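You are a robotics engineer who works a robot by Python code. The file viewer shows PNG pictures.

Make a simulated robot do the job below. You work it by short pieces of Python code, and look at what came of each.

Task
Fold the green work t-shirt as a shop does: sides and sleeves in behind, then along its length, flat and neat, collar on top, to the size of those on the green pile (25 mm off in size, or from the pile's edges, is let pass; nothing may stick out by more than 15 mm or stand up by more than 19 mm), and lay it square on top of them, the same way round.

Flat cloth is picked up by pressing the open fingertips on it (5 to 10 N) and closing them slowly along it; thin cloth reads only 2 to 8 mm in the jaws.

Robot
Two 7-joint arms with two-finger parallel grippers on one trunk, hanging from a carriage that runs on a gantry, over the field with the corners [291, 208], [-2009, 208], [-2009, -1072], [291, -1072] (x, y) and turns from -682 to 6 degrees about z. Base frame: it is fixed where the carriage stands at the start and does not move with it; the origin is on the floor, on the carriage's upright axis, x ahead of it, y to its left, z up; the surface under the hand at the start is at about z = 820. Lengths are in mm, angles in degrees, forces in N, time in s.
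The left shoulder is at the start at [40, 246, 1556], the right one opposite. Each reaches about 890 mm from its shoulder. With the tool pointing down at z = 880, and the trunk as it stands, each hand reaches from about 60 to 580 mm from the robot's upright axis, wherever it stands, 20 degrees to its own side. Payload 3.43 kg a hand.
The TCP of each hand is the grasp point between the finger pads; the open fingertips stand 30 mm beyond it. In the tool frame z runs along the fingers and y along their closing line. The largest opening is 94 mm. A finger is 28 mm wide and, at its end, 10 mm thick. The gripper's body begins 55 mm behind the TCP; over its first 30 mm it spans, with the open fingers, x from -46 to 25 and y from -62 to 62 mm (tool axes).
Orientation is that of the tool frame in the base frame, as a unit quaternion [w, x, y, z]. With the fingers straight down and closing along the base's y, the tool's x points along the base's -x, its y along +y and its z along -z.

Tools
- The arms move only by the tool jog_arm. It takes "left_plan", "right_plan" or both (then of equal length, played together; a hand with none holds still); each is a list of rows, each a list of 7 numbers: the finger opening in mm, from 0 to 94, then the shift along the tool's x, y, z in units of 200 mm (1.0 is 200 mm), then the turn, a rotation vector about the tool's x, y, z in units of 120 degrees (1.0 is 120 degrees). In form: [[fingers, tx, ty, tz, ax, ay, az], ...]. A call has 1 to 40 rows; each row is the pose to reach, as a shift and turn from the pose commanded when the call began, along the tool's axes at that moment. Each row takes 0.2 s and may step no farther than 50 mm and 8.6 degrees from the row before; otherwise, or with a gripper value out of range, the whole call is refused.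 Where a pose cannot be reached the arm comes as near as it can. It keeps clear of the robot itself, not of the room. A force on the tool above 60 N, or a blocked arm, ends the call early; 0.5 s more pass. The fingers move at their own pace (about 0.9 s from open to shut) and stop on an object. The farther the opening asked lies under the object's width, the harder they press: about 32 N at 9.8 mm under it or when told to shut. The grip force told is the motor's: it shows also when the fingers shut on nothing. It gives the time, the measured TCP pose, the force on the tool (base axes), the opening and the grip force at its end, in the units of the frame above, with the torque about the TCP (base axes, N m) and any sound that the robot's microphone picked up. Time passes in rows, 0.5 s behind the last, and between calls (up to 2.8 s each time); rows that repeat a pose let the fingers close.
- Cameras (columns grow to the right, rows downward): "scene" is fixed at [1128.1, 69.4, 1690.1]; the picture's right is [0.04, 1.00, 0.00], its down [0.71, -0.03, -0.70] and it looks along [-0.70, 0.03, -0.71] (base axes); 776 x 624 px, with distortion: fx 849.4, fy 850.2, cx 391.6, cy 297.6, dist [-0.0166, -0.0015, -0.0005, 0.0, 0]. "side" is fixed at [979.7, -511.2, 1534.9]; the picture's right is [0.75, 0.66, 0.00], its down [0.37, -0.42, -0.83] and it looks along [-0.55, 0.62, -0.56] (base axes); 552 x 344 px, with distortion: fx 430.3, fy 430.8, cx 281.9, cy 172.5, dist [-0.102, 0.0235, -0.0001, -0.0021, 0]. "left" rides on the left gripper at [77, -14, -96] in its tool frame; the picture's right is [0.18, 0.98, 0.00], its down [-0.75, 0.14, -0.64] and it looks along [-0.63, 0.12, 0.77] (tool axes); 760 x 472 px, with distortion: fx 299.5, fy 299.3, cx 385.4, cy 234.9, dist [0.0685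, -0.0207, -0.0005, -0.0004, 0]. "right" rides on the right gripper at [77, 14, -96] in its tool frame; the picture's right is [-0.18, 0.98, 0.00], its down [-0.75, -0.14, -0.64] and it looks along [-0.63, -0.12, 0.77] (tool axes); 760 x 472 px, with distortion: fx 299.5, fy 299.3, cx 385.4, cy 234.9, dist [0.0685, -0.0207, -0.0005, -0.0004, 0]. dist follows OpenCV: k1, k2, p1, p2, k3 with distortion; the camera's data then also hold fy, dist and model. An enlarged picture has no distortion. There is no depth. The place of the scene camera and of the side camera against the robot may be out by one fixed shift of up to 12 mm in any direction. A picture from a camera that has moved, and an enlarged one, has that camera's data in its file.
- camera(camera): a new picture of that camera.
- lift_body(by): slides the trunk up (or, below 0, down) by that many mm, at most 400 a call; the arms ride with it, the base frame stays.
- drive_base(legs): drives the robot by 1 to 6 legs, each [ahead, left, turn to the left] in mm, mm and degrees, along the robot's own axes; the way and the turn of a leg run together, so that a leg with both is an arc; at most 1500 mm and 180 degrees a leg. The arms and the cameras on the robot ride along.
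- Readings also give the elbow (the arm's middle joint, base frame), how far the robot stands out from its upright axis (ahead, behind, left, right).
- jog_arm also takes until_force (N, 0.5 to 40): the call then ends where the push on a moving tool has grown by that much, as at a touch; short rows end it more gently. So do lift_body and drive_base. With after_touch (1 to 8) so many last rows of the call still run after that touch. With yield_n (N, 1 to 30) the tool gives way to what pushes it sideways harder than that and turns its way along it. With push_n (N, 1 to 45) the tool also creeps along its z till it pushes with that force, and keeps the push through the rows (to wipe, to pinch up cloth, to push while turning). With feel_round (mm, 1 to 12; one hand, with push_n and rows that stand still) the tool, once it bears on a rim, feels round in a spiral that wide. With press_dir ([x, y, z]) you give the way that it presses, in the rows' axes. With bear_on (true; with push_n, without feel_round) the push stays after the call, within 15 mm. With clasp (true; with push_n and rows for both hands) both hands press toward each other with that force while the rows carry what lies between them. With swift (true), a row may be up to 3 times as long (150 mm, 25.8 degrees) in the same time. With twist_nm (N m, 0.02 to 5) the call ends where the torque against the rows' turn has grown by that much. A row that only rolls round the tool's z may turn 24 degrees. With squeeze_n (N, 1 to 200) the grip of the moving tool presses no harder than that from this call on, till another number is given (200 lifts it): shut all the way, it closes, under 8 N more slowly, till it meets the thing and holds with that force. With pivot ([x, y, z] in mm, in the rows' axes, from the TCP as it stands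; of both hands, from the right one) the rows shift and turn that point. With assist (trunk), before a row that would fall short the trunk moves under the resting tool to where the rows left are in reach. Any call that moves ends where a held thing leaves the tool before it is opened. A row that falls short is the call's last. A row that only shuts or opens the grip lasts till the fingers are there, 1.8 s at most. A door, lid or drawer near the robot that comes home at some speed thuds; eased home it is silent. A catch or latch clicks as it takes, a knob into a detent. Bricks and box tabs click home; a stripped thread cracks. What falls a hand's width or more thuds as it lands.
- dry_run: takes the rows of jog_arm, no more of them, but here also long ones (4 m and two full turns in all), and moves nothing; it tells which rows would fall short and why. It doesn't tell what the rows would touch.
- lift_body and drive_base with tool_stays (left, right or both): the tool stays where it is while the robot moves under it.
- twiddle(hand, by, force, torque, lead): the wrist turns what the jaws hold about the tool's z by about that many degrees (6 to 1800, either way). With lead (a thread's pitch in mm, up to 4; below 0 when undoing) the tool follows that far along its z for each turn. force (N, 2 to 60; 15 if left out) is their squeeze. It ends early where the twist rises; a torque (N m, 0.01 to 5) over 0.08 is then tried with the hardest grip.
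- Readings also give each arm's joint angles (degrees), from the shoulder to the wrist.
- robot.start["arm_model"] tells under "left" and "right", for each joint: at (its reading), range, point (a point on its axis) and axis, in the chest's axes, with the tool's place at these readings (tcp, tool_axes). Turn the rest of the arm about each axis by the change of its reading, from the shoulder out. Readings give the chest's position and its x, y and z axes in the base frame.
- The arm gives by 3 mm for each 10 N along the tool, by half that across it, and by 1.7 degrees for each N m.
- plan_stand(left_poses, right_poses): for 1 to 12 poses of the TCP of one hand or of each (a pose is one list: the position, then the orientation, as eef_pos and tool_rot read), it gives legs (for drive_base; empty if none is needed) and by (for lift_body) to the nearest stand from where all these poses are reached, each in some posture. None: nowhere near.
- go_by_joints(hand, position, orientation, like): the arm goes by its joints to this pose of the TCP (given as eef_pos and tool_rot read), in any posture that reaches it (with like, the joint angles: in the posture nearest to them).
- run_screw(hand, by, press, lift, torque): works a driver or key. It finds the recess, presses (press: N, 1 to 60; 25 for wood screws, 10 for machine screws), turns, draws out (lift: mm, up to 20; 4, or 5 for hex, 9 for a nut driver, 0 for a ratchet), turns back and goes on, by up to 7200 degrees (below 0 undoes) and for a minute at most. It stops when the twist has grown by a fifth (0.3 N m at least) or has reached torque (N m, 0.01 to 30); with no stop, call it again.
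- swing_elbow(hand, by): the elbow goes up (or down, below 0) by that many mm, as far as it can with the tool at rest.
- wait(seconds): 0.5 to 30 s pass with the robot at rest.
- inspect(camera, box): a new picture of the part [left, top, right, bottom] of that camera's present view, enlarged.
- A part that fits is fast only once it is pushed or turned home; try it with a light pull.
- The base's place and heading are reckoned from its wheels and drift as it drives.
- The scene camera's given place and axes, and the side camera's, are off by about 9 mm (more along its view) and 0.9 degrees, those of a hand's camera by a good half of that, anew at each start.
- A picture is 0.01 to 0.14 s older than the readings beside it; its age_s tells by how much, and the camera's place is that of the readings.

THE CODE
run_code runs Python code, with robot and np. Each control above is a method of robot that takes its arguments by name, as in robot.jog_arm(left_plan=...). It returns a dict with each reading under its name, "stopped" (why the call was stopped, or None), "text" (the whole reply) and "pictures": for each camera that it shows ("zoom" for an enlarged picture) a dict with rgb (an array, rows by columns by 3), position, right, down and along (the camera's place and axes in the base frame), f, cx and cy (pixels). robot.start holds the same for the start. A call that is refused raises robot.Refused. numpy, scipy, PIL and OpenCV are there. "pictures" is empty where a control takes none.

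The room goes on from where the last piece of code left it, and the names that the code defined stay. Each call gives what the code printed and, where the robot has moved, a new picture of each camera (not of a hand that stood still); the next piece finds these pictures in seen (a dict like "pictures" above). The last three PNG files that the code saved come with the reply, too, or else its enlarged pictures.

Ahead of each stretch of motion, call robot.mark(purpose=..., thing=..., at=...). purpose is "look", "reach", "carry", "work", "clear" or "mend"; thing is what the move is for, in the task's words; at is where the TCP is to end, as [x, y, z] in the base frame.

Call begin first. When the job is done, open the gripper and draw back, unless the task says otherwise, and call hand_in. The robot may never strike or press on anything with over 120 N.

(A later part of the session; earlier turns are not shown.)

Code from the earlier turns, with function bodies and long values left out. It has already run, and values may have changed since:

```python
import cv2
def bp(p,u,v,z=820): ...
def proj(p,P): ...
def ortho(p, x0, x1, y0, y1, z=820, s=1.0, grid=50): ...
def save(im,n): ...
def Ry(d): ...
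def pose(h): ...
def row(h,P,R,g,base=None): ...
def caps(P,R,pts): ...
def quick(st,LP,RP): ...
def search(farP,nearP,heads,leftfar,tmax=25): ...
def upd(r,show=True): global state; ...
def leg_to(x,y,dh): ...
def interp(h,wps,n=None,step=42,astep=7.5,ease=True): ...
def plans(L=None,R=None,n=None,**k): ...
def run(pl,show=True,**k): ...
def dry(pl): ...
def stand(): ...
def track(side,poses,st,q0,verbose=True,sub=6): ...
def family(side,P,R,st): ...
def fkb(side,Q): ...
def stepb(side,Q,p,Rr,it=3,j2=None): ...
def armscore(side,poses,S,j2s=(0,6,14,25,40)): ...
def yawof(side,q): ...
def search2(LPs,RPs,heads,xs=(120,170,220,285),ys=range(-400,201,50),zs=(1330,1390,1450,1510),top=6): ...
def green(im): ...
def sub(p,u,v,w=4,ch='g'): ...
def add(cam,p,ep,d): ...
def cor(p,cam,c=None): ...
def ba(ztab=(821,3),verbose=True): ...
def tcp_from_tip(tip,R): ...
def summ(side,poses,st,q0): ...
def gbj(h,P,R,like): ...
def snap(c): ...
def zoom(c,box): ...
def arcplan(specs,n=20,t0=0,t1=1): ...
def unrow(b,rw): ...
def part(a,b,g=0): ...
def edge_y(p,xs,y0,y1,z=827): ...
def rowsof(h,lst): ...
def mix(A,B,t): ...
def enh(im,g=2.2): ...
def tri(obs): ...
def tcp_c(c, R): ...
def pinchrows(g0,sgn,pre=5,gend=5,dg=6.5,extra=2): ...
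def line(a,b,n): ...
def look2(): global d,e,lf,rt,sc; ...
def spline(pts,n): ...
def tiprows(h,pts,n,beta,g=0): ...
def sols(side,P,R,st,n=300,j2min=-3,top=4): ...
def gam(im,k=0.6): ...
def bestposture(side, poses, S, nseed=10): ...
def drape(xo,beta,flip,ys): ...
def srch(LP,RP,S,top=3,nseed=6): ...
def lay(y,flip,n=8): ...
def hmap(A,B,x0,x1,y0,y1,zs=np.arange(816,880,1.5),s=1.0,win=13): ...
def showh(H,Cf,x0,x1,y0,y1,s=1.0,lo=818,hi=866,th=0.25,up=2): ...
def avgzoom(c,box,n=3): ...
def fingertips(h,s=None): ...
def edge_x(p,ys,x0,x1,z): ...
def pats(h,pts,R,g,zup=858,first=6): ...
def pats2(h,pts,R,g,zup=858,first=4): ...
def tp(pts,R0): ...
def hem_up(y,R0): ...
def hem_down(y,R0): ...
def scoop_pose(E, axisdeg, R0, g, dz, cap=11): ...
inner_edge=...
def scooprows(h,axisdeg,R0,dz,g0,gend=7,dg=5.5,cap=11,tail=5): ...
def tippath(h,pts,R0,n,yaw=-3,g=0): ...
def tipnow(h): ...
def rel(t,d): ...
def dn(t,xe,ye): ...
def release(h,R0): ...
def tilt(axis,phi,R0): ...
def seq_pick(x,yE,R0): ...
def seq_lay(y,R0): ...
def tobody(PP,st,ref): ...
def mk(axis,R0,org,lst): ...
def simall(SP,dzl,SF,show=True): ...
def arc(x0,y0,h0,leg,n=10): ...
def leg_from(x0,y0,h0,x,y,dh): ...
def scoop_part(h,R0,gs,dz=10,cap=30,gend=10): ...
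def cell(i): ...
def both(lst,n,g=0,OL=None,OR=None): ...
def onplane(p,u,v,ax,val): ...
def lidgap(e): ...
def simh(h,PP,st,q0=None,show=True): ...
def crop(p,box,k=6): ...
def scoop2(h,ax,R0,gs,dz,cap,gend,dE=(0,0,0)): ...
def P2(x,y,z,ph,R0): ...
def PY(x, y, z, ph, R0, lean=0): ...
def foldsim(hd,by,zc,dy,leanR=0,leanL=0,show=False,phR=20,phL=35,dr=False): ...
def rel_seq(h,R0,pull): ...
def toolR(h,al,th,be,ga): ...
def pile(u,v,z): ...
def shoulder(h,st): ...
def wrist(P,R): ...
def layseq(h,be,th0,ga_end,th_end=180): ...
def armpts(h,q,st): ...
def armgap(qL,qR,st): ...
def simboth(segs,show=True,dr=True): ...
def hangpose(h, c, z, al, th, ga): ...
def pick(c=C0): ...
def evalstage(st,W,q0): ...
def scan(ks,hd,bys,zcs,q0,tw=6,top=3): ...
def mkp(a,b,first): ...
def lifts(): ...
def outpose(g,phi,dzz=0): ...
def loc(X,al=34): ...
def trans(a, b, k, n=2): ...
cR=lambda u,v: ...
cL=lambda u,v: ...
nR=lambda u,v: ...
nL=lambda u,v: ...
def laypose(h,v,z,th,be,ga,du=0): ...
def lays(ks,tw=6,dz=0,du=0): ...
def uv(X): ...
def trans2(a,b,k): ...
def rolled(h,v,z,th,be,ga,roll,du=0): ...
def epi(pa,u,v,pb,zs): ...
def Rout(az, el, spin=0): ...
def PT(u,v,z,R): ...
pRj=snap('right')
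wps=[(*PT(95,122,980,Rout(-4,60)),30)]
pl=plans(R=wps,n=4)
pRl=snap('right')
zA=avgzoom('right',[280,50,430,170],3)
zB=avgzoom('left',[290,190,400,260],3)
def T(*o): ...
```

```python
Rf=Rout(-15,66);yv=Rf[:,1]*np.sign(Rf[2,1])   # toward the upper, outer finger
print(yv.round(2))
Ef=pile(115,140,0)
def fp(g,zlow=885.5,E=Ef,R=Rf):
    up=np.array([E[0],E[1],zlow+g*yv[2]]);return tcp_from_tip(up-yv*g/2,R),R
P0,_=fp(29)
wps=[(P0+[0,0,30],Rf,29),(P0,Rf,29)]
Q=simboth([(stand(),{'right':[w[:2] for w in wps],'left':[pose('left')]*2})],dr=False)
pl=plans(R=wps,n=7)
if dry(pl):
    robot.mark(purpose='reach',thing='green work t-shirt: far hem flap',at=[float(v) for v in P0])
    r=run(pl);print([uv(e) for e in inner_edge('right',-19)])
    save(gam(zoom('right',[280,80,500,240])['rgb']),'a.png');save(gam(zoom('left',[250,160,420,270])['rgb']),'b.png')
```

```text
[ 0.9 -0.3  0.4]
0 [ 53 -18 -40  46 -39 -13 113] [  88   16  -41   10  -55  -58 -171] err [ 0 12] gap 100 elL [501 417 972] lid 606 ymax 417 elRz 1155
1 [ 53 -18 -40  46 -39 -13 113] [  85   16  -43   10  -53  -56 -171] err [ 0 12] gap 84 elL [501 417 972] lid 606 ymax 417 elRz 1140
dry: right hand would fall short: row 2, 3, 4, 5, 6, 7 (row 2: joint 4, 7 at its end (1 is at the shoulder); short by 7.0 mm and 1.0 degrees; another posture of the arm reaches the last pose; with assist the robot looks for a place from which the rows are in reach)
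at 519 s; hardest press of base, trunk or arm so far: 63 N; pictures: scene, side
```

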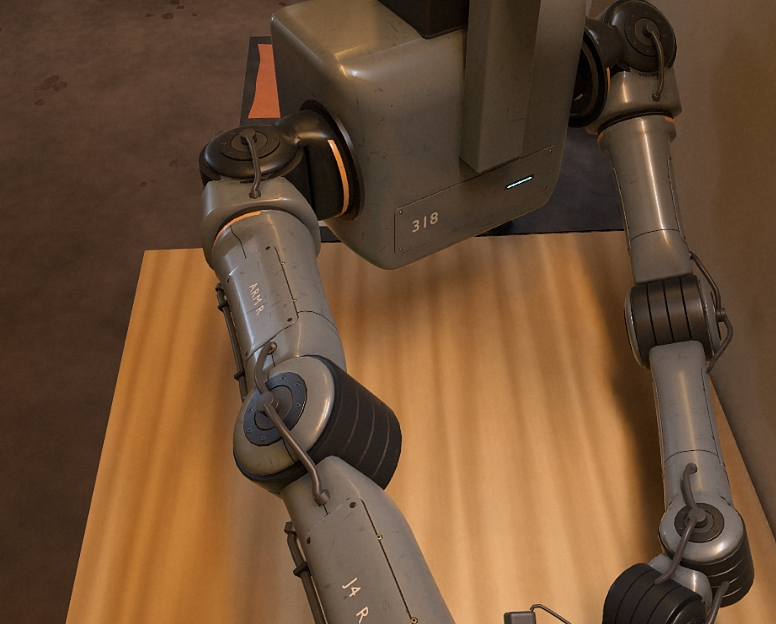

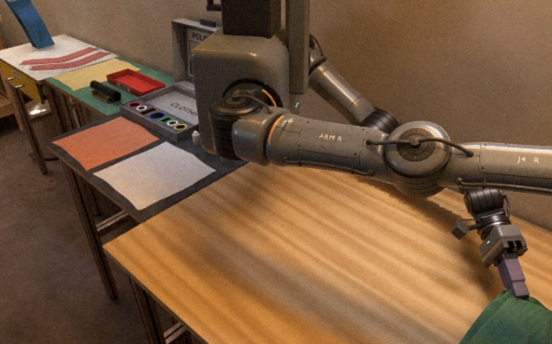

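```python
Rf=Rout(-14,54);yv=Rf[:,1]*np.sign(Rf[2,1])
def fp(g,zlow=886.5,E=Ef,R=Rf):
    up=np.array([E[0],E[1],zlow+g*yv[2]]);return tcp_from_tip(up-yv*g/2,R),R
P0,_=fp(32)
wps=[(P0+[-6,0,30],Rf,32),(P0,Rf,32)]
Q=simboth([(stand(),{'right':[w[:2] for w in wps]+[fp(4)],'left':[pose('left')]*3})],dr=False)
pl=plans(R=wps,n=7)
if dry(pl):
    robot.mark(purpose='reach',thing='green work t-shirt: far hem flap',at=[float(v) for v in P0])
    r=run(pl);print([uv(e) for e in inner_edge('right',-19)])
    save(gam(zoom('right',[280,80,500,240])['rgb']),'a.png');save(gam(zoom('left',[250,160,420,270])['rgb']),'b.png')
```

```text
0 [ 53 -18 -40  46 -39 -13 113] [  86   20  -61   25  -64  -51 -151] err [0 0] gap 92 elL [501 417 972] lid 606 ymax 417 elRz 1137
1 [ 53 -18 -40  46 -39 -13 113] [  84   19  -62   21  -58  -49 -155] err [0 0] gap 81 elL [501 417 972] lid 606 ymax 417 elRz 1125
2 [ 53 -18 -40  46 -39 -13 113] [  84   16  -59   14  -51  -48 -163] err [0 0] gap 87 elL [501 417 972] lid 606 ymax 417 elRz 1127
dry: every row is in reach
t 521.2 stopped None base [292.6, 161.8, 28.7] chest [290.8, 163.1, 1144.3]
left [959.3, 183.4, 903.2] [0.222, -0.322, 0.754, -0.527] F [-3.0, 0.8, 0.9] open 5.0 grip 21.9 q [53.0, -18.1, -40.2, 45.8, -39.6, -13.1, 113.3]
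right [1167.2, 173.4, 920.0] [0.249, 0.771, 0.558, 0.18] F [1.4, -3.8, 0.3] open 30.1 grip 0.1 q [84.2, 19.2, -62.1, 21.1, -58.4, -48.8, -154.2]
["right joints allow a turn about the tool's z of: [360.0, -20.0]", 'hardest press of base, trunk or arm so far: 63 N', 'stops so far: 5']
[array([ 90., 145., 887.]), array([114., 139., 904.])]
at 521 s; hardest press of base, trunk or arm so far: 63 N; pictures: scene, right, side, a.png, b.png
```

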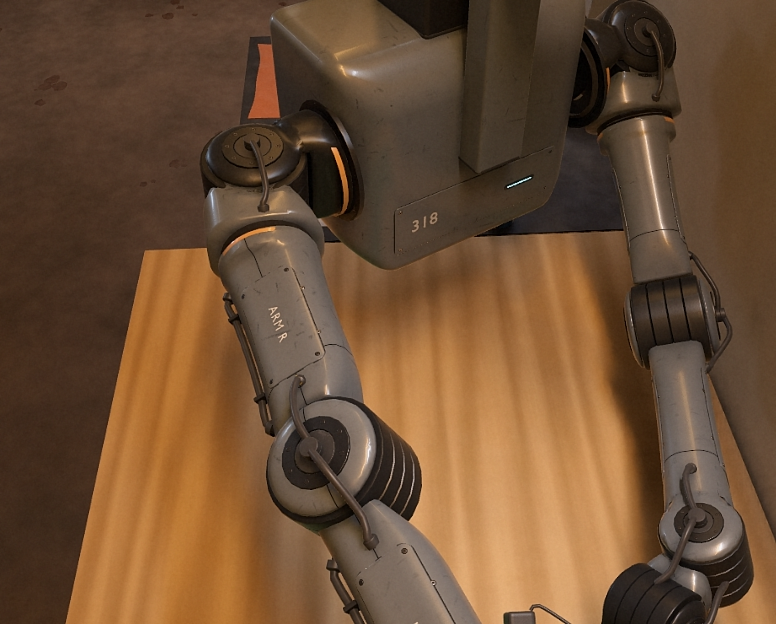

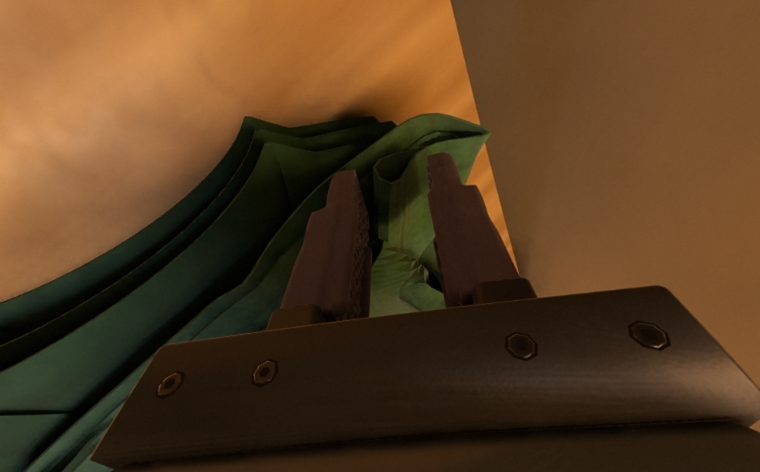

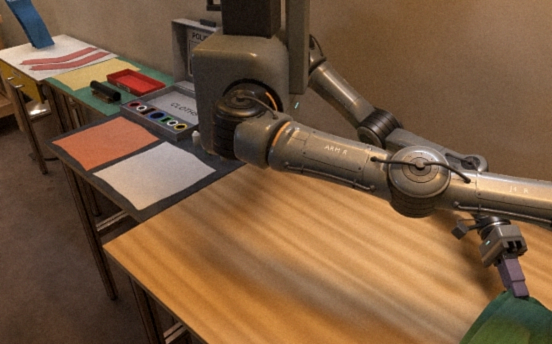

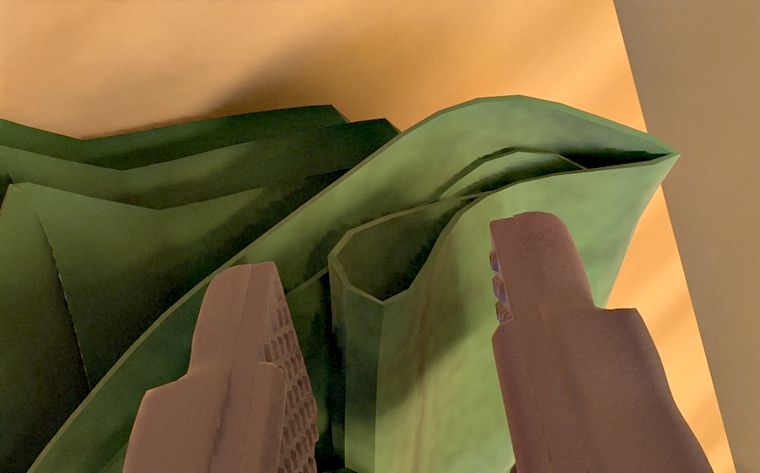

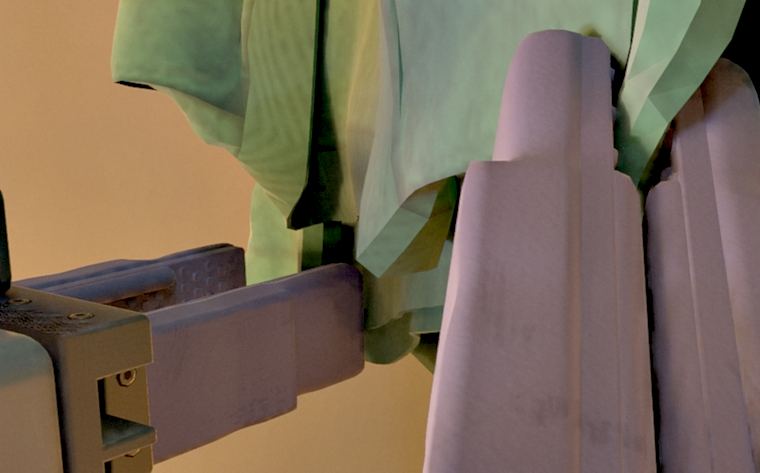

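```python
gs=[26,21,16,11,6,0,0,0];prev=30;rows=[]
for g in gs:
    ge=max(0.75*max(g,prev-9)+0.25*prev,3);rows.append(row('right',*fp(ge,885),g));prev=max(g,prev-9)
robot.mark(purpose='mend',thing='green work t-shirt: pinch the far hem flap',at=[float(v) for v in fp(3,885)[0]])
r=run(dict(right_plan=rows));print([uv(e) for e in inner_edge('right',-19)])
save(gam(zoom('right',[280,80,500,240])['rgb']),'a.png')
```

```text
t 522.8 stopped None base [292.6, 161.8, 28.7] chest [290.9, 163.0, 1144.2]
left [959.5, 183.4, 903.3] [0.222, -0.322, 0.754, -0.527] F [-1.7, -0.6, 0.8] open 5.0 grip 22.3 q [53.0, -18.1, -40.2, 45.8, -39.6, -13.1, 113.3]
right [1178.2, 171.4, 911.4] [0.25, 0.769, 0.56, 0.181] F [-0.7, -2.8, 1.3] open 2.3 grip 32.8 q [84.0, 16.6, -59.1, 14.4, -51.2, -48.8, -163.2]
["right joints allow a turn about the tool's z of: [360.0, -10.0]", 'hardest press of base, trunk or arm so far: 63 N', 'stops so far: 5']
[array([112., 141., 886.]), array([114., 141., 888.])]
at 523 s; hardest press of base, trunk or arm so far: 63 N; pictures: scene, right, side, a.png
```

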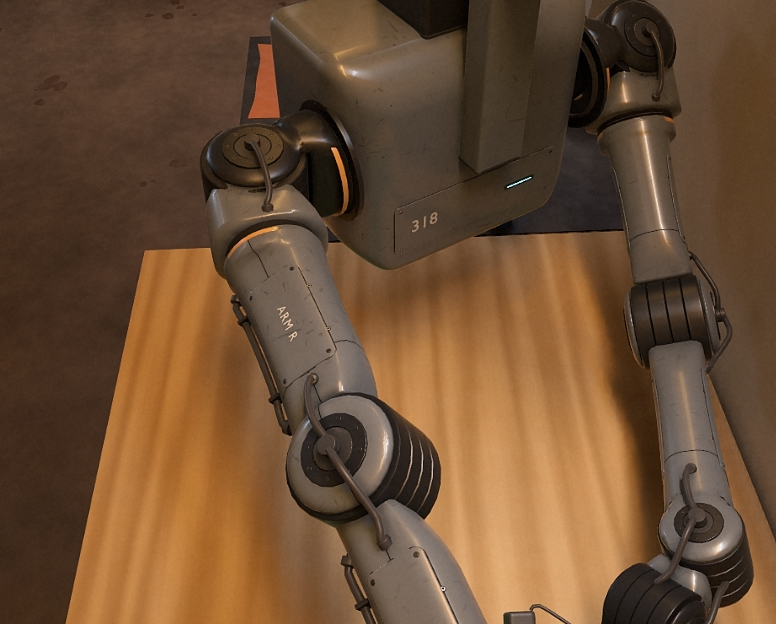

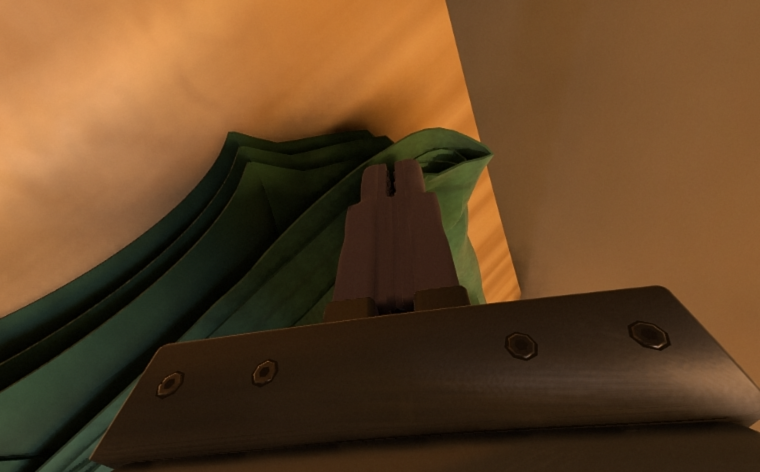

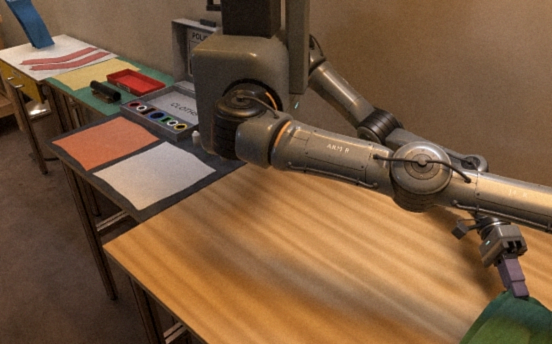

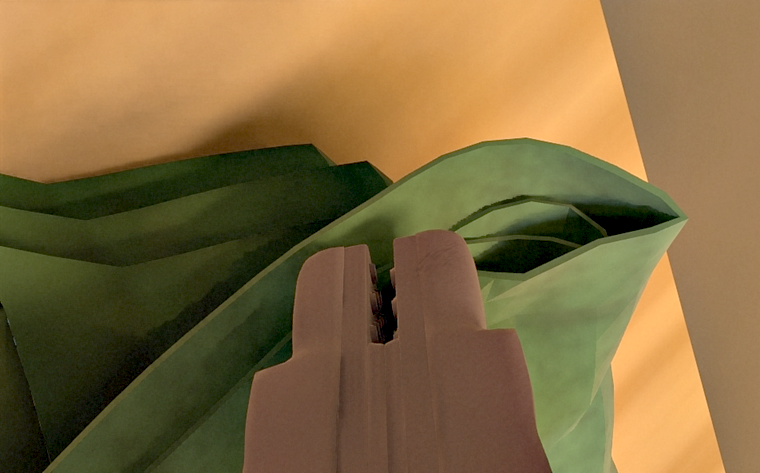

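```python
wps=[(*PT(104,143,893,Rf),0),(*PT(72,148,893,Rout(-14,50)),0)]
pl=plans(R=wps,n=8);assert dry(pl)
robot.mark(purpose='mend',thing='green work t-shirt: draw the far hem flap in',at=[float(v) for v in wps[-1][0]])
r=run(pl);print(uv(tipnow('right')))
zA=avgzoom('right',[300,50,520,210],2);zB=avgzoom('left',[250,160,420,270],2);save(gam(zA['rgb']),'a.png');save(gam(zB['rgb']),'b.png')
```

```text
dry: every row is in reach
t 524.9 stopped None base [292.6, 161.8, 28.7] chest [291.0, 163.2, 1144.2]
left [959.5, 183.6, 903.4] [0.222, -0.322, 0.754, -0.527] F [-3.2, -1.7, -0.2] open 5.0 grip 22.0 q [53.0, -18.1, -40.2, 45.8, -39.6, -13.1, 113.3]
right [1136.2, 181.0, 914.4] [0.28, 0.76, 0.551, 0.202] F [2.0, -1.7, -1.2] open 2.3 grip 31.8 q [78.7, 26.6, -62.7, 43.5, -66.6, -56.1, -138.1]
["right joints allow a turn about the tool's z of: [270.0, -80.0]", 'hardest press of base, trunk or arm so far: 63 N', 'stops so far: 5']
[ 73. 147. 892.]
at 525 s; hardest press of base, trunk or arm so far: 63 N; pictures: scene, right, side, a.png, b.png
```

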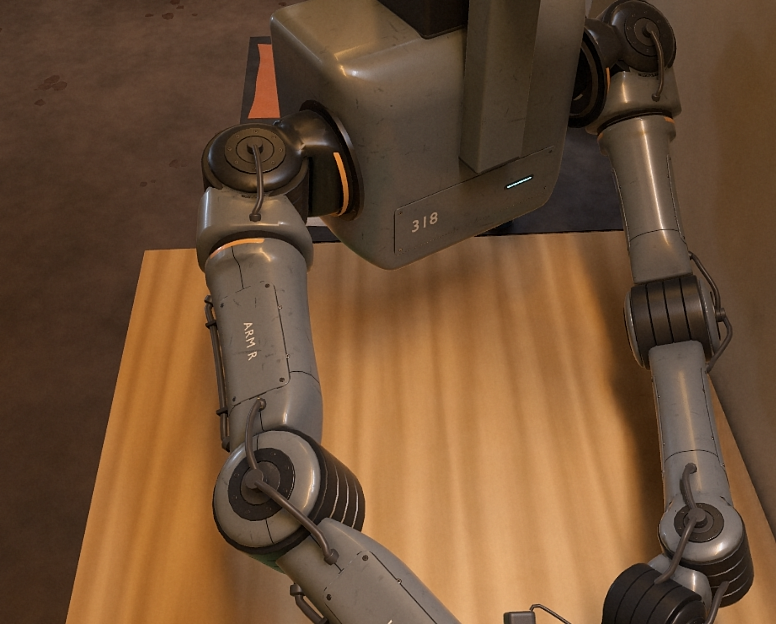

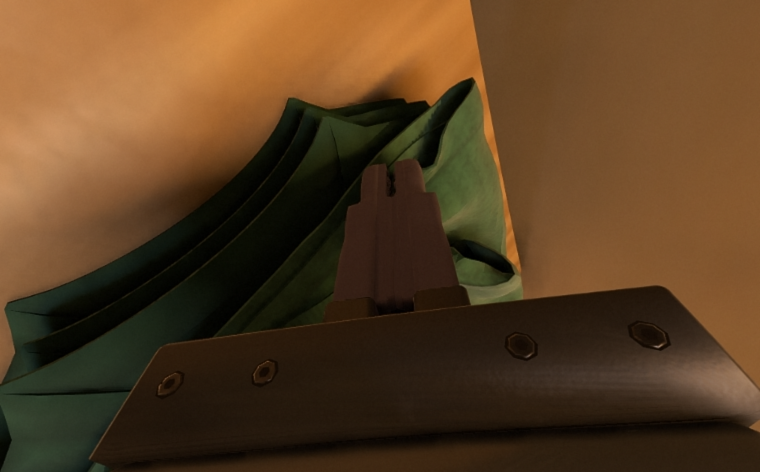

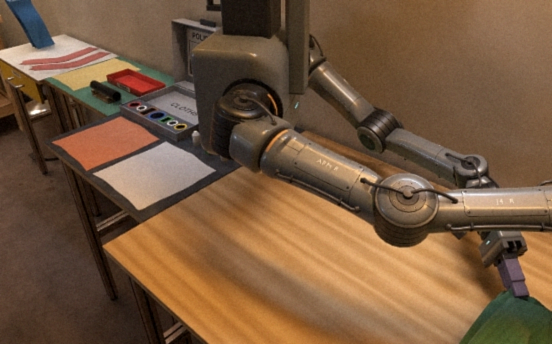

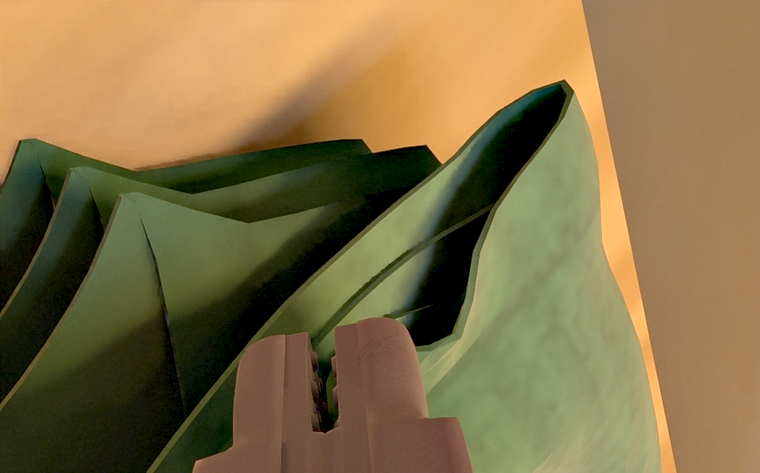

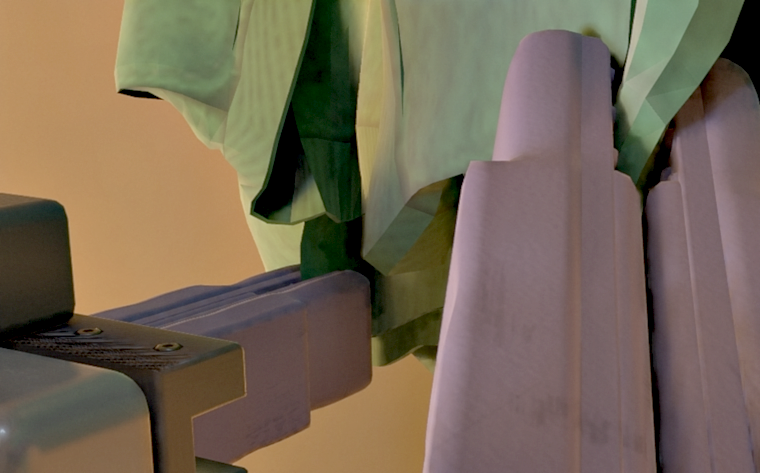

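```python
print([uv(bp(zA,567,82,z)).tolist() for z in(885,895,905)])
R=Rout(-14,50)
seq=[(*PT(73,147,892,R),14),(*PT(73,147,892,R),14),(*PT(72,152,892,R),14),(*PT(71,165,893,R),14),(*PT(70,178,897,R),14),(*PT(70,180,918,R),18),(*PT(72,165,945,R),24),(*PT(76,140,962,Rout(-10,53)),30),(*PT(78,128,966,Rout(-8,55)),30)]
pl=dict(right_plan=rowsof('right',seq));assert dry(pl)
robot.mark(purpose='reach',thing='green work t-shirt: far neck point',at=[float(v) for v in seq[-1][0]])
r=run(pl);print(uv(tipnow('right')))
pRm=snap('right');zA=avgzoom('right',[230,30,520,260],2);zB=avgzoom('left',[250,130,420,270],2);save(gam(zA['rgb']),'a.png');save(gam(zB['rgb']),'b.png');save(gam(ortho(pRm,900,1280,-60,260,z=885,s=2.5,grid=25)),'c.png');print(uv(pRm['position']))
```

```text
[[142.0, 159.0, 885.0], [130.0, 166.0, 895.0], [119.0, 174.0, 905.0]]
dry: every row is in reach
t 527.1 stopped None base [292.6, 161.8, 28.7] chest [290.9, 163.2, 1144.2]
left [959.4, 183.8, 903.3] [0.222, -0.322, 0.754, -0.527] F [-3.7, -0.8, 1.0] open 5.0 grip 22.4 q [53.0, -18.1, -40.2, 45.8, -39.6, -13.1, 113.3]
right [1142.1, 158.6, 990.9] [0.231, 0.74, 0.602, 0.191] F [1.9, -2.4, -0.8] open 30.2 grip 0.0 q [86.5, 28.5, -58.2, 39.6, -76.5, -50.1, -145.1]
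["right joints allow a turn about the tool's z of: [360.0, -30.0]", 'hardest press of base, trunk or arm so far: 63 N', 'stops so far: 5']
[ 78. 128. 966.]
[  28.  208. 1070.]
at 527 s; hardest press of base, trunk or arm so far: 63 N; pictures: scene, right, side, a.png, b.png, c.png
```

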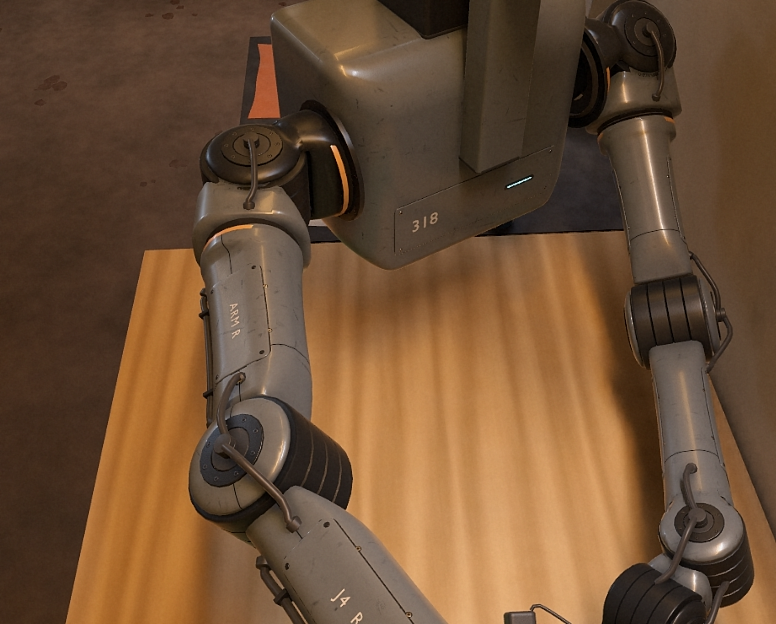

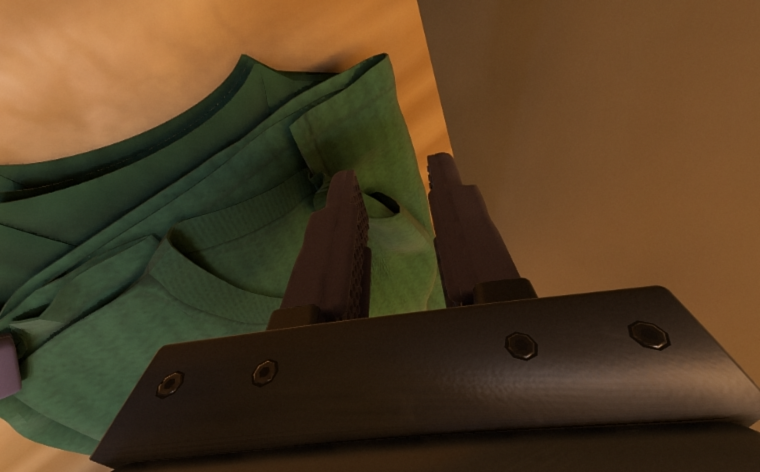

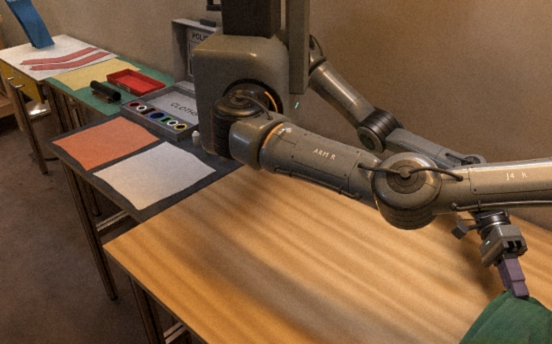

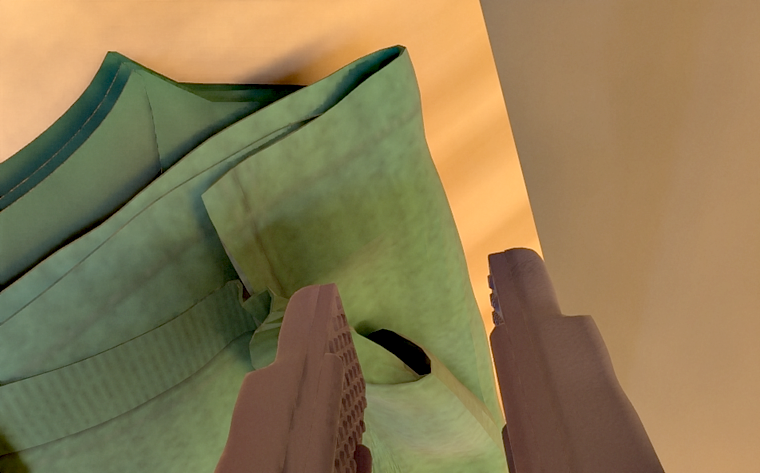

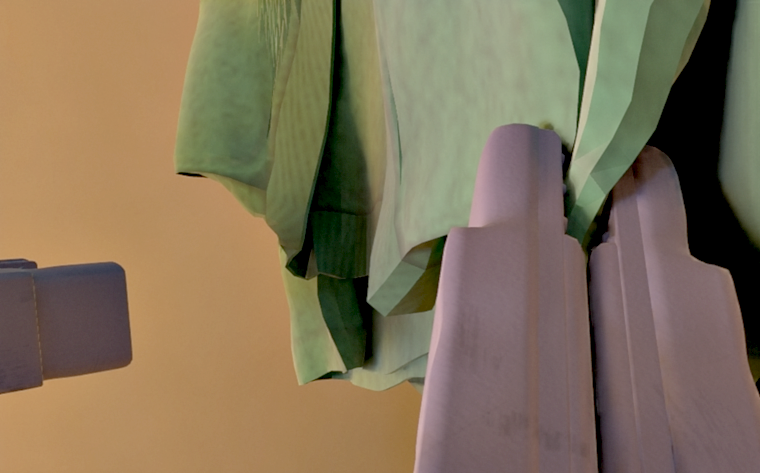

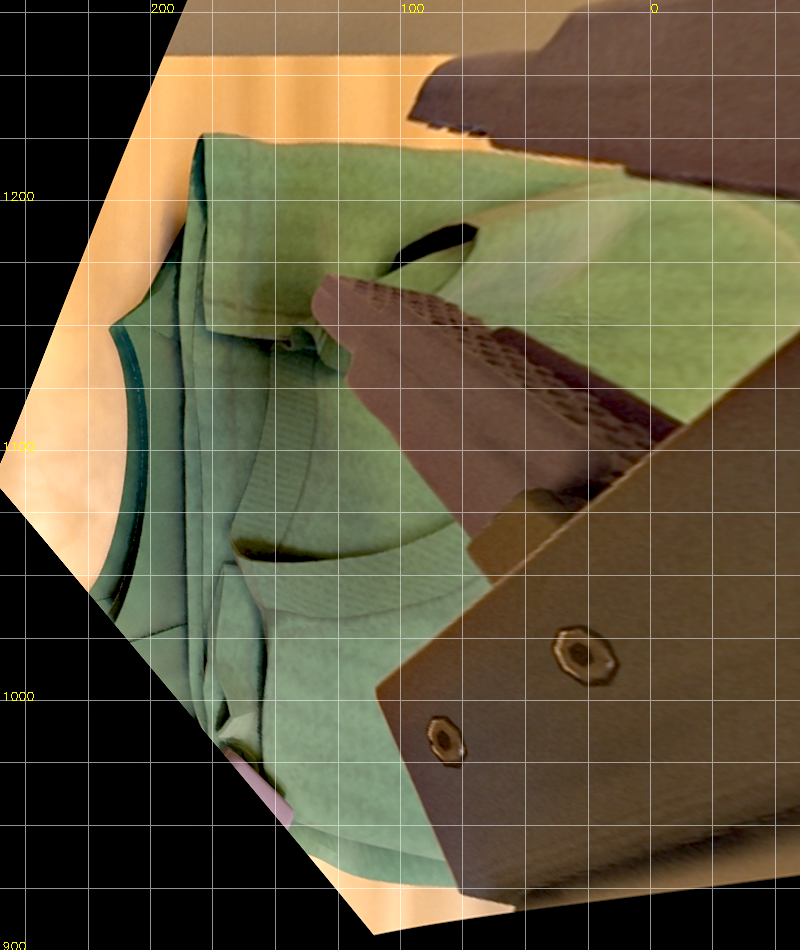

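```python
z4=avgzoom('right',[290,155,400,235],3)
im=gam(zB['rgb']).copy()
for nm,(pa,u,v),col in[('a',(zA,245,298),(255,0,0)),('b',(zA,270,292),(255,255,0)),('rib',(zA,250,355),(0,255,255)),('sh',(zA,430,374),(255,0,255)),('corner',(zA,404,47),(0,0,255)),('nearneck',(pRm,170,231),(255,255,255))]:
    for z in range(880,941,10):
        q=proj(zB,bp(pa,u,v,z))[0];cv2.circle(im,(int(q[0]),int(q[1])),2,col,-1)
        if z%20==0:cv2.putText(im,str(z),(int(q[0])+2,int(q[1])-3),0,0.3,col,1)
    print(nm,[uv(bp(pa,u,v,z)).tolist() for z in(890,910,930)])
save(cv2.resize(im,None,fx=1.6,fy=1.6),'a.png');save(gam(z4['rgb']),'b.png')
```

```text
a [[61.0, 118.0, 890.0], [58.0, 128.0, 910.0], [54.0, 138.0, 930.0]]
b [[69.0, 115.0, 890.0], [65.0, 126.0, 910.0], [60.0, 136.0, 930.0]]
rib [[53.0, 101.0, 890.0], [51.0, 113.0, 910.0], [48.0, 124.0, 930.0]]
sh [[111.0, 47.0, 890.0], [102.0, 65.0, 910.0], [93.0, 83.0, 930.0]]
corner [[141.0, 158.0, 890.0], [128.0, 164.0, 910.0], [116.0, 169.0, 930.0]]
nearneck [[-18.0, 135.0, 890.0], [-13.0, 143.0, 910.0], [-8.0, 151.0, 930.0]]
at 527 s; hardest press of base, trunk or arm so far: 63 N; pictures: a.png, b.png
```

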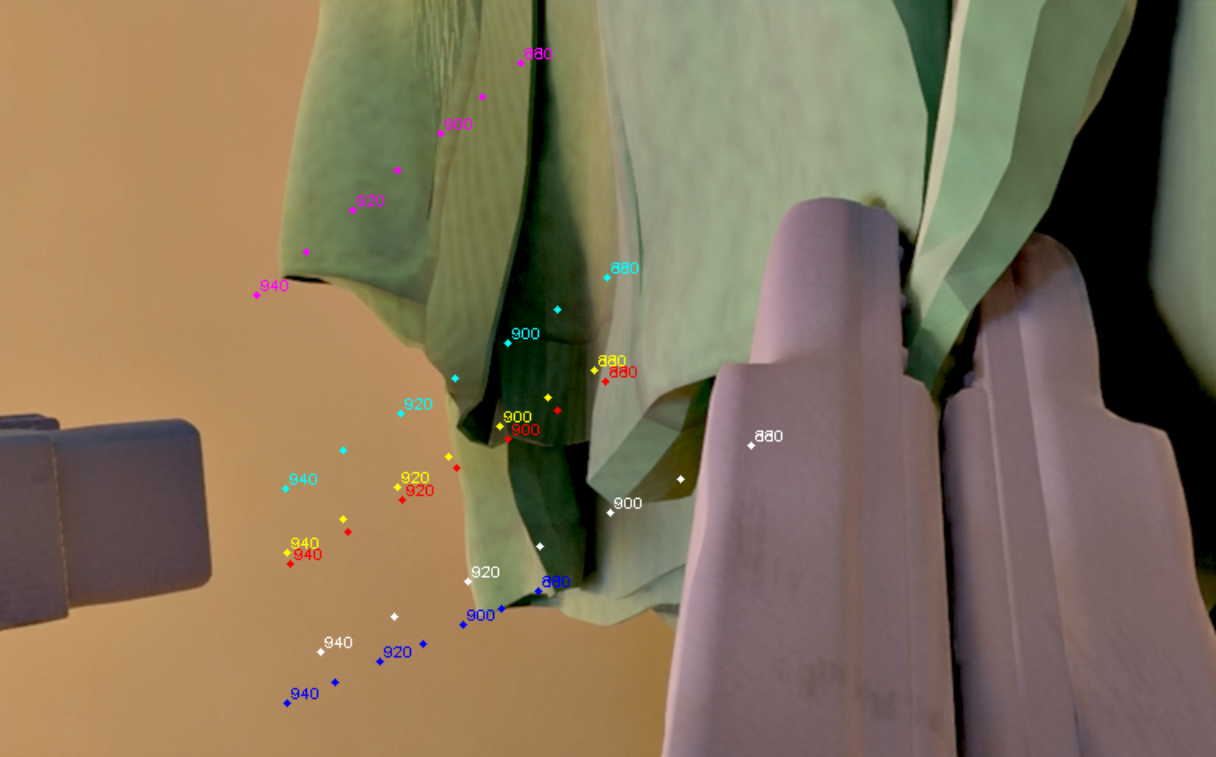

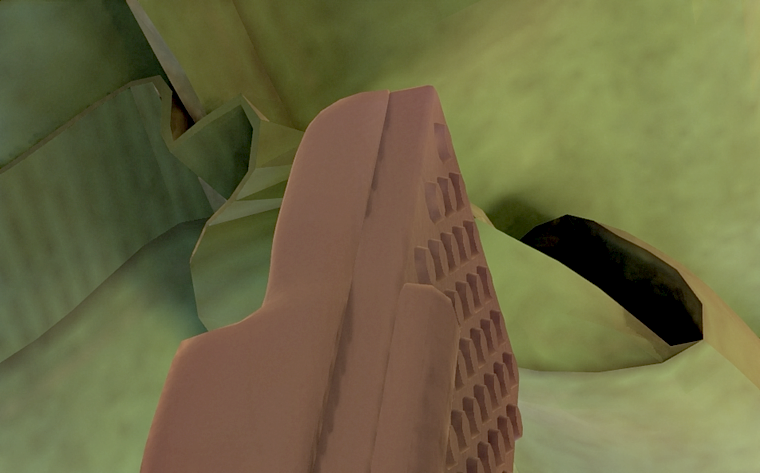

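```python
def lowp(u,v,z,g,R):
    y=R[:,1]*np.sign(R[2,1]);return tcp_from_tip(pile(u,v,z)+y*g/2,R),R
Rn=Rout(-10,47)
wps=[(*lowp(40,108,925,36,Rn),36),(*lowp(39,107,897,36,Rn),36),(*lowp(48,106,895,36,Rn),36),(*lowp(62,105,895,36,Rn),36)]
Q=simboth([(stand(),{'right':[w[:2] for w in wps]+[lowp(80,165,905,3,Rn)],'left':[pose('left')]*5})],dr=False)
pl=dict(right_plan=interp('right',wps[:2],6)+[row('right',*wps[2]),row('right',*lowp(55,105.5,895,36,Rn),36),row('right',*wps[3])])
if dry(pl):
    robot.mark(purpose='reach',thing='green work t-shirt: far neck point',at=[float(v) for v in wps[-1][0]])
    r=run(pl);print([uv(e) for e in inner_edge('right',-14)])
    save(gam(zoom('right',[280,80,520,250])['rgb']),'a.png');save(gam(zoom('left',[230,110,420,270])['rgb']),'b.png')
```

```text
0 [ 53 -18 -40  46 -39 -13 113] [  77   37  -59   63  -79  -57 -130] err [0 0] gap 50 elL [501 418 972] lid 606 ymax 418 elRz 1098
1 [ 53 -18 -40  46 -39 -13 113] [  75   38  -60   64  -75  -57 -131] err [0 0] gap 28 elL [501 418 972] lid 606 ymax 418 elRz 1085
2 [ 53 -18 -40  46 -39 -13 113] [  75   38  -61   62  -72  -56 -134] err [0 0] gap 33 elL [501 418 972] lid 606 ymax 418 elRz 1087
3 [ 53 -18 -40  46 -39 -13 113] [  76   37  -62   58  -68  -55 -138] err [0 0] gap 45 elL [501 418 972] lid 606 ymax 418 elRz 1090
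4 [ 53 -18 -40  46 -39 -13 113] [  79   27  -64   45  -62  -55 -143] err [0 0] gap 49 elL [501 418 972] lid 606 ymax 418 elRz 1100
dry: every row is in reach
t 529.3 stopped None base [292.6, 161.8, 28.7] chest [291.1, 163.1, 1144.2]
left [959.6, 183.5, 903.3] [0.222, -0.322, 0.754, -0.527] F [-1.8, -0.4, 0.9] open 5.0 grip 21.6 q [53.0, -18.1, -40.2, 45.8, -39.6, -13.1, 113.3]
right [1133.8, 135.4, 929.6] [0.289, 0.733, 0.573, 0.226] F [0.7, -2.6, -2.1] open 34.4 grip 0.0 q [76.5, 37.4, -62.7, 58.5, -68.7, -54.4, -137.4]
["right joints allow a turn about the tool's z of: [360.0, -70.0]", 'hardest press of base, trunk or arm so far: 63 N', 'stops so far: 5']
[array([ 62., 105., 896.]), array([ 87., 101., 919.])]
at 529 s; hardest press of base, trunk or arm so far: 63 N; pictures: scene, right, side, a.png, b.png
```

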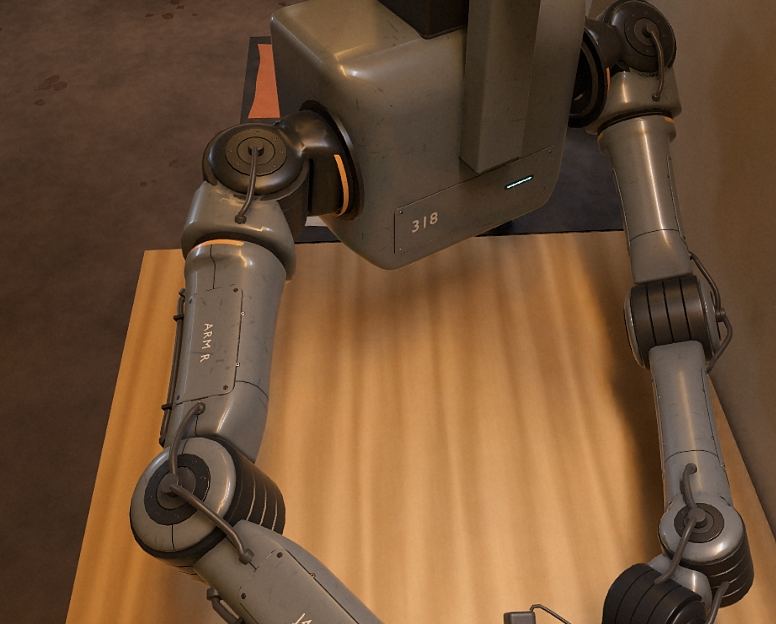

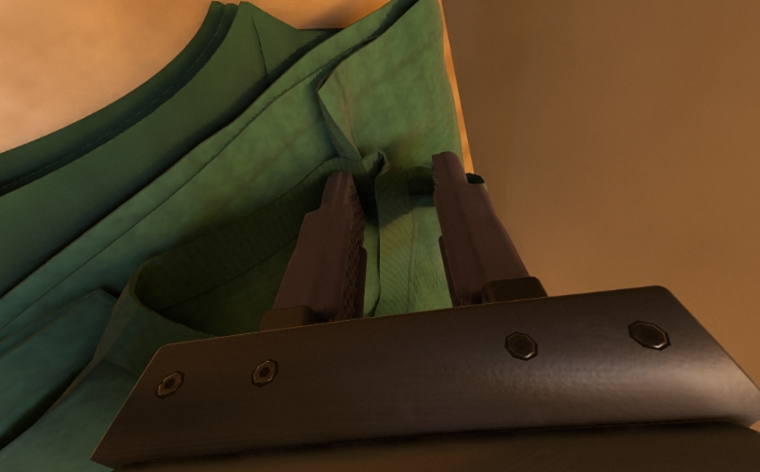

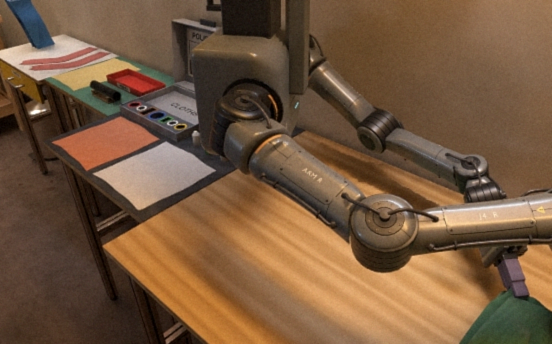

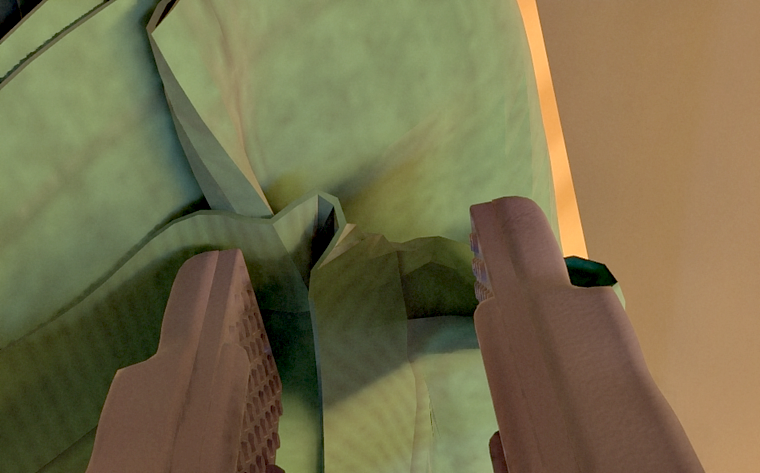

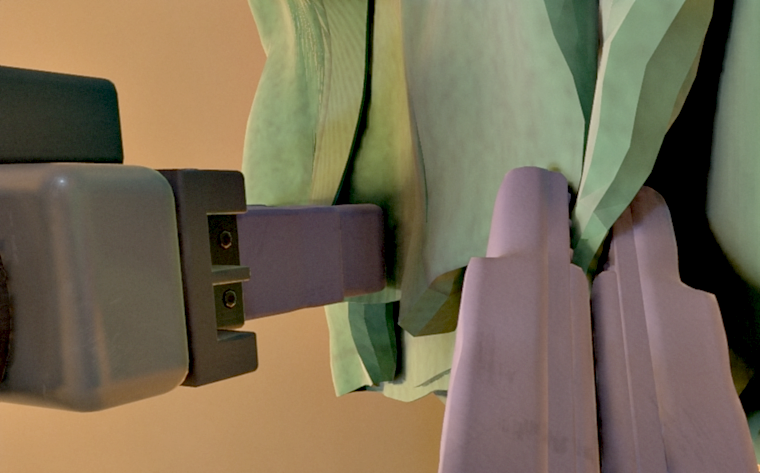

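```python
y_=Rn[:,1]*np.sign(Rn[2,1]);Eup=pile(89,101,0)
def fp2(g,zlow):
    up=np.array([Eup[0],Eup[1],zlow+g*y_[2]]);return tcp_from_tip(up-y_*g/2,Rn),Rn
gs=[30,25,20,15,10,5,0,0,0];prev=34.4;rows=[]
for k,g in enumerate(gs):
    ge=max(0.75*max(g,prev-9)+0.25*prev,3);rows.append(row('right',*fp2(ge,896+min(k,5)*0.8),g));prev=max(g,prev-9)
robot.mark(purpose='mend',thing='green work t-shirt: pinch the far neck point',at=[float(v) for v in fp2(3,900)[0]])
r=run(dict(right_plan=rows));print([uv(e) for e in inner_edge('right',-14)])
save(gam(zoom('right',[280,80,520,250])['rgb']),'a.png');save(gam(zoom('left',[230,110,420,270])['rgb']),'b.png')
```

```text
t 531.3 stopped None base [292.6, 161.8, 28.7] chest [291.0, 163.1, 1144.2]
left [959.5, 183.5, 903.3] [0.222, -0.322, 0.754, -0.527] F [-2.6, -0.4, 1.7] open 5.0 grip 23.2 q [53.0, -18.1, -40.2, 45.8, -39.6, -13.1, 113.3]
right [1146.5, 132.3, 922.9] [0.288, 0.733, 0.573, 0.225] F [0.7, -2.7, -0.8] open 2.0 grip 32.0 q [76.9, 36.6, -64.1, 54.8, -64.7, -52.7, -141.1]
["right joints allow a turn about the tool's z of: [360.0, -70.0]", 'hardest press of base, trunk or arm so far: 63 N', 'stops so far: 5']
[array([ 87., 101., 900.]), array([ 88., 101., 902.])]
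at 531 s; hardest press of base, trunk or arm so far: 63 N; pictures: scene, right, side, a.png, b.png
```

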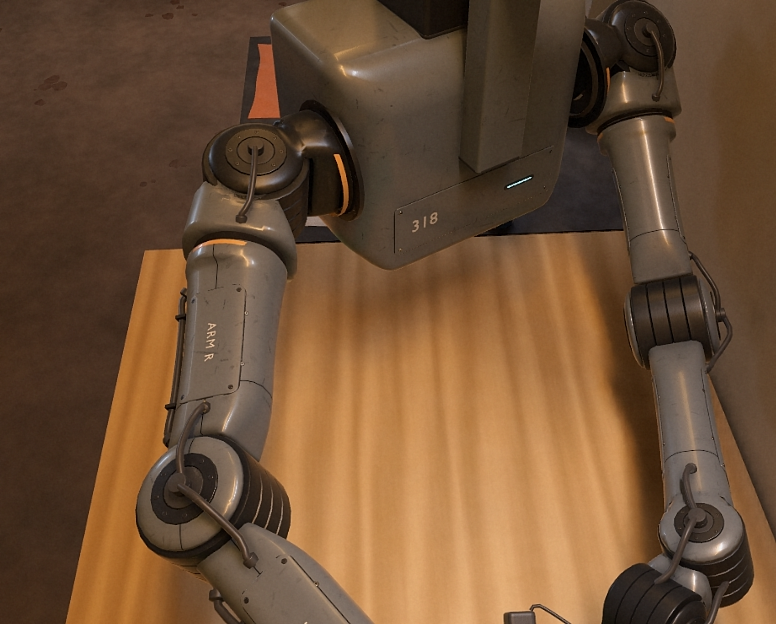

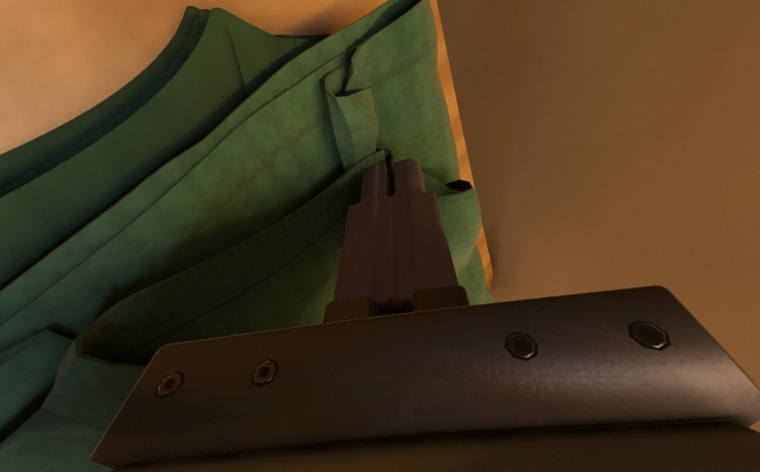

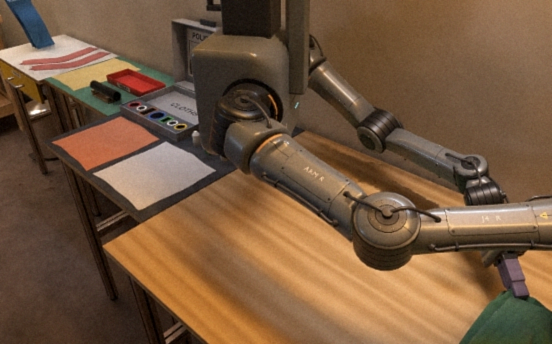

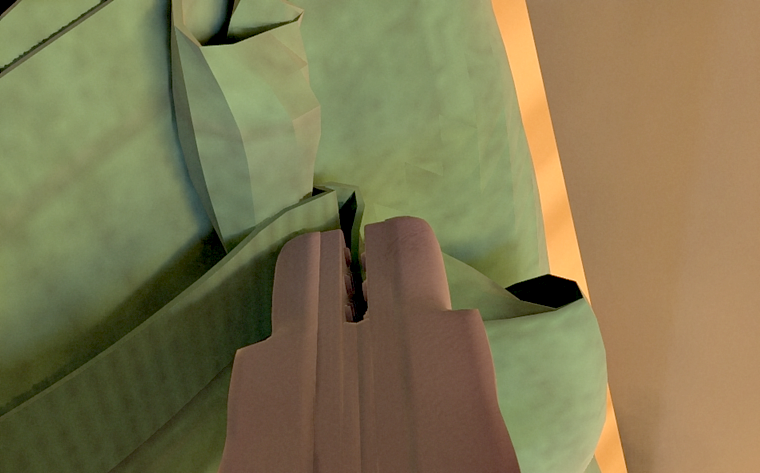

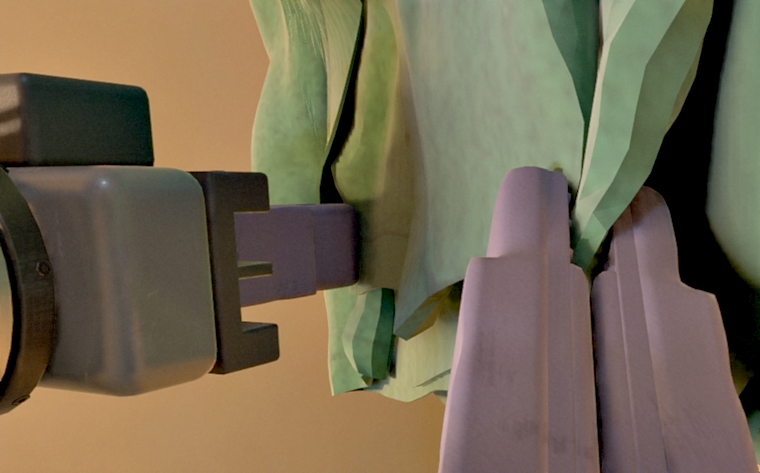

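```python
wps=[(*PT(87,106,922,Rn),0),(*PT(87,146,928,Rout(-10,45)),0)]
pl=plans(R=wps,n=9);assert dry(pl)
robot.mark(purpose='mend',thing='green work t-shirt: draw the front straight',at=[float(v) for v in wps[-1][0]])
r=run(pl);print(uv(tipnow('right')))
pRn=snap('right');save(gam(pRn['rgb']),'a.png');save(gam(zoom('left',[200,0,480,280])['rgb']),'b.png');save(gam(ortho(pRn,900,1280,-220,260,z=890,s=2,grid=25)),'c.png');print(uv(pRn['position']))
```

```text
dry: every row is in reach
t 533.6 stopped None base [292.6, 161.8, 28.7] chest [290.9, 162.9, 1144.2]
left [959.4, 183.2, 903.3] [0.222, -0.322, 0.754, -0.527] F [-1.6, 0.0, 1.6] open 5.0 grip 22.5 q [53.0, -18.1, -40.2, 45.8, -39.6, -13.1, 113.3]
right [1148.7, 178.1, 948.9] [0.302, 0.731, 0.565, 0.235] F [2.0, -3.3, -2.2] open 2.0 grip 31.6 q [80.6, 29.8, -65.0, 48.8, -64.3, -55.5, -141.0]
["right joints allow a turn about the tool's z of: [360.0, -70.0]", 'hardest press of base, trunk or arm so far: 63 N', 'stops so far: 5']
[ 87. 146. 928.]
[  24.  233. 1019.]
at 534 s; hardest press of base, trunk or arm so far: 63 N; pictures: scene, right, side, a.png, b.png, c.png
```

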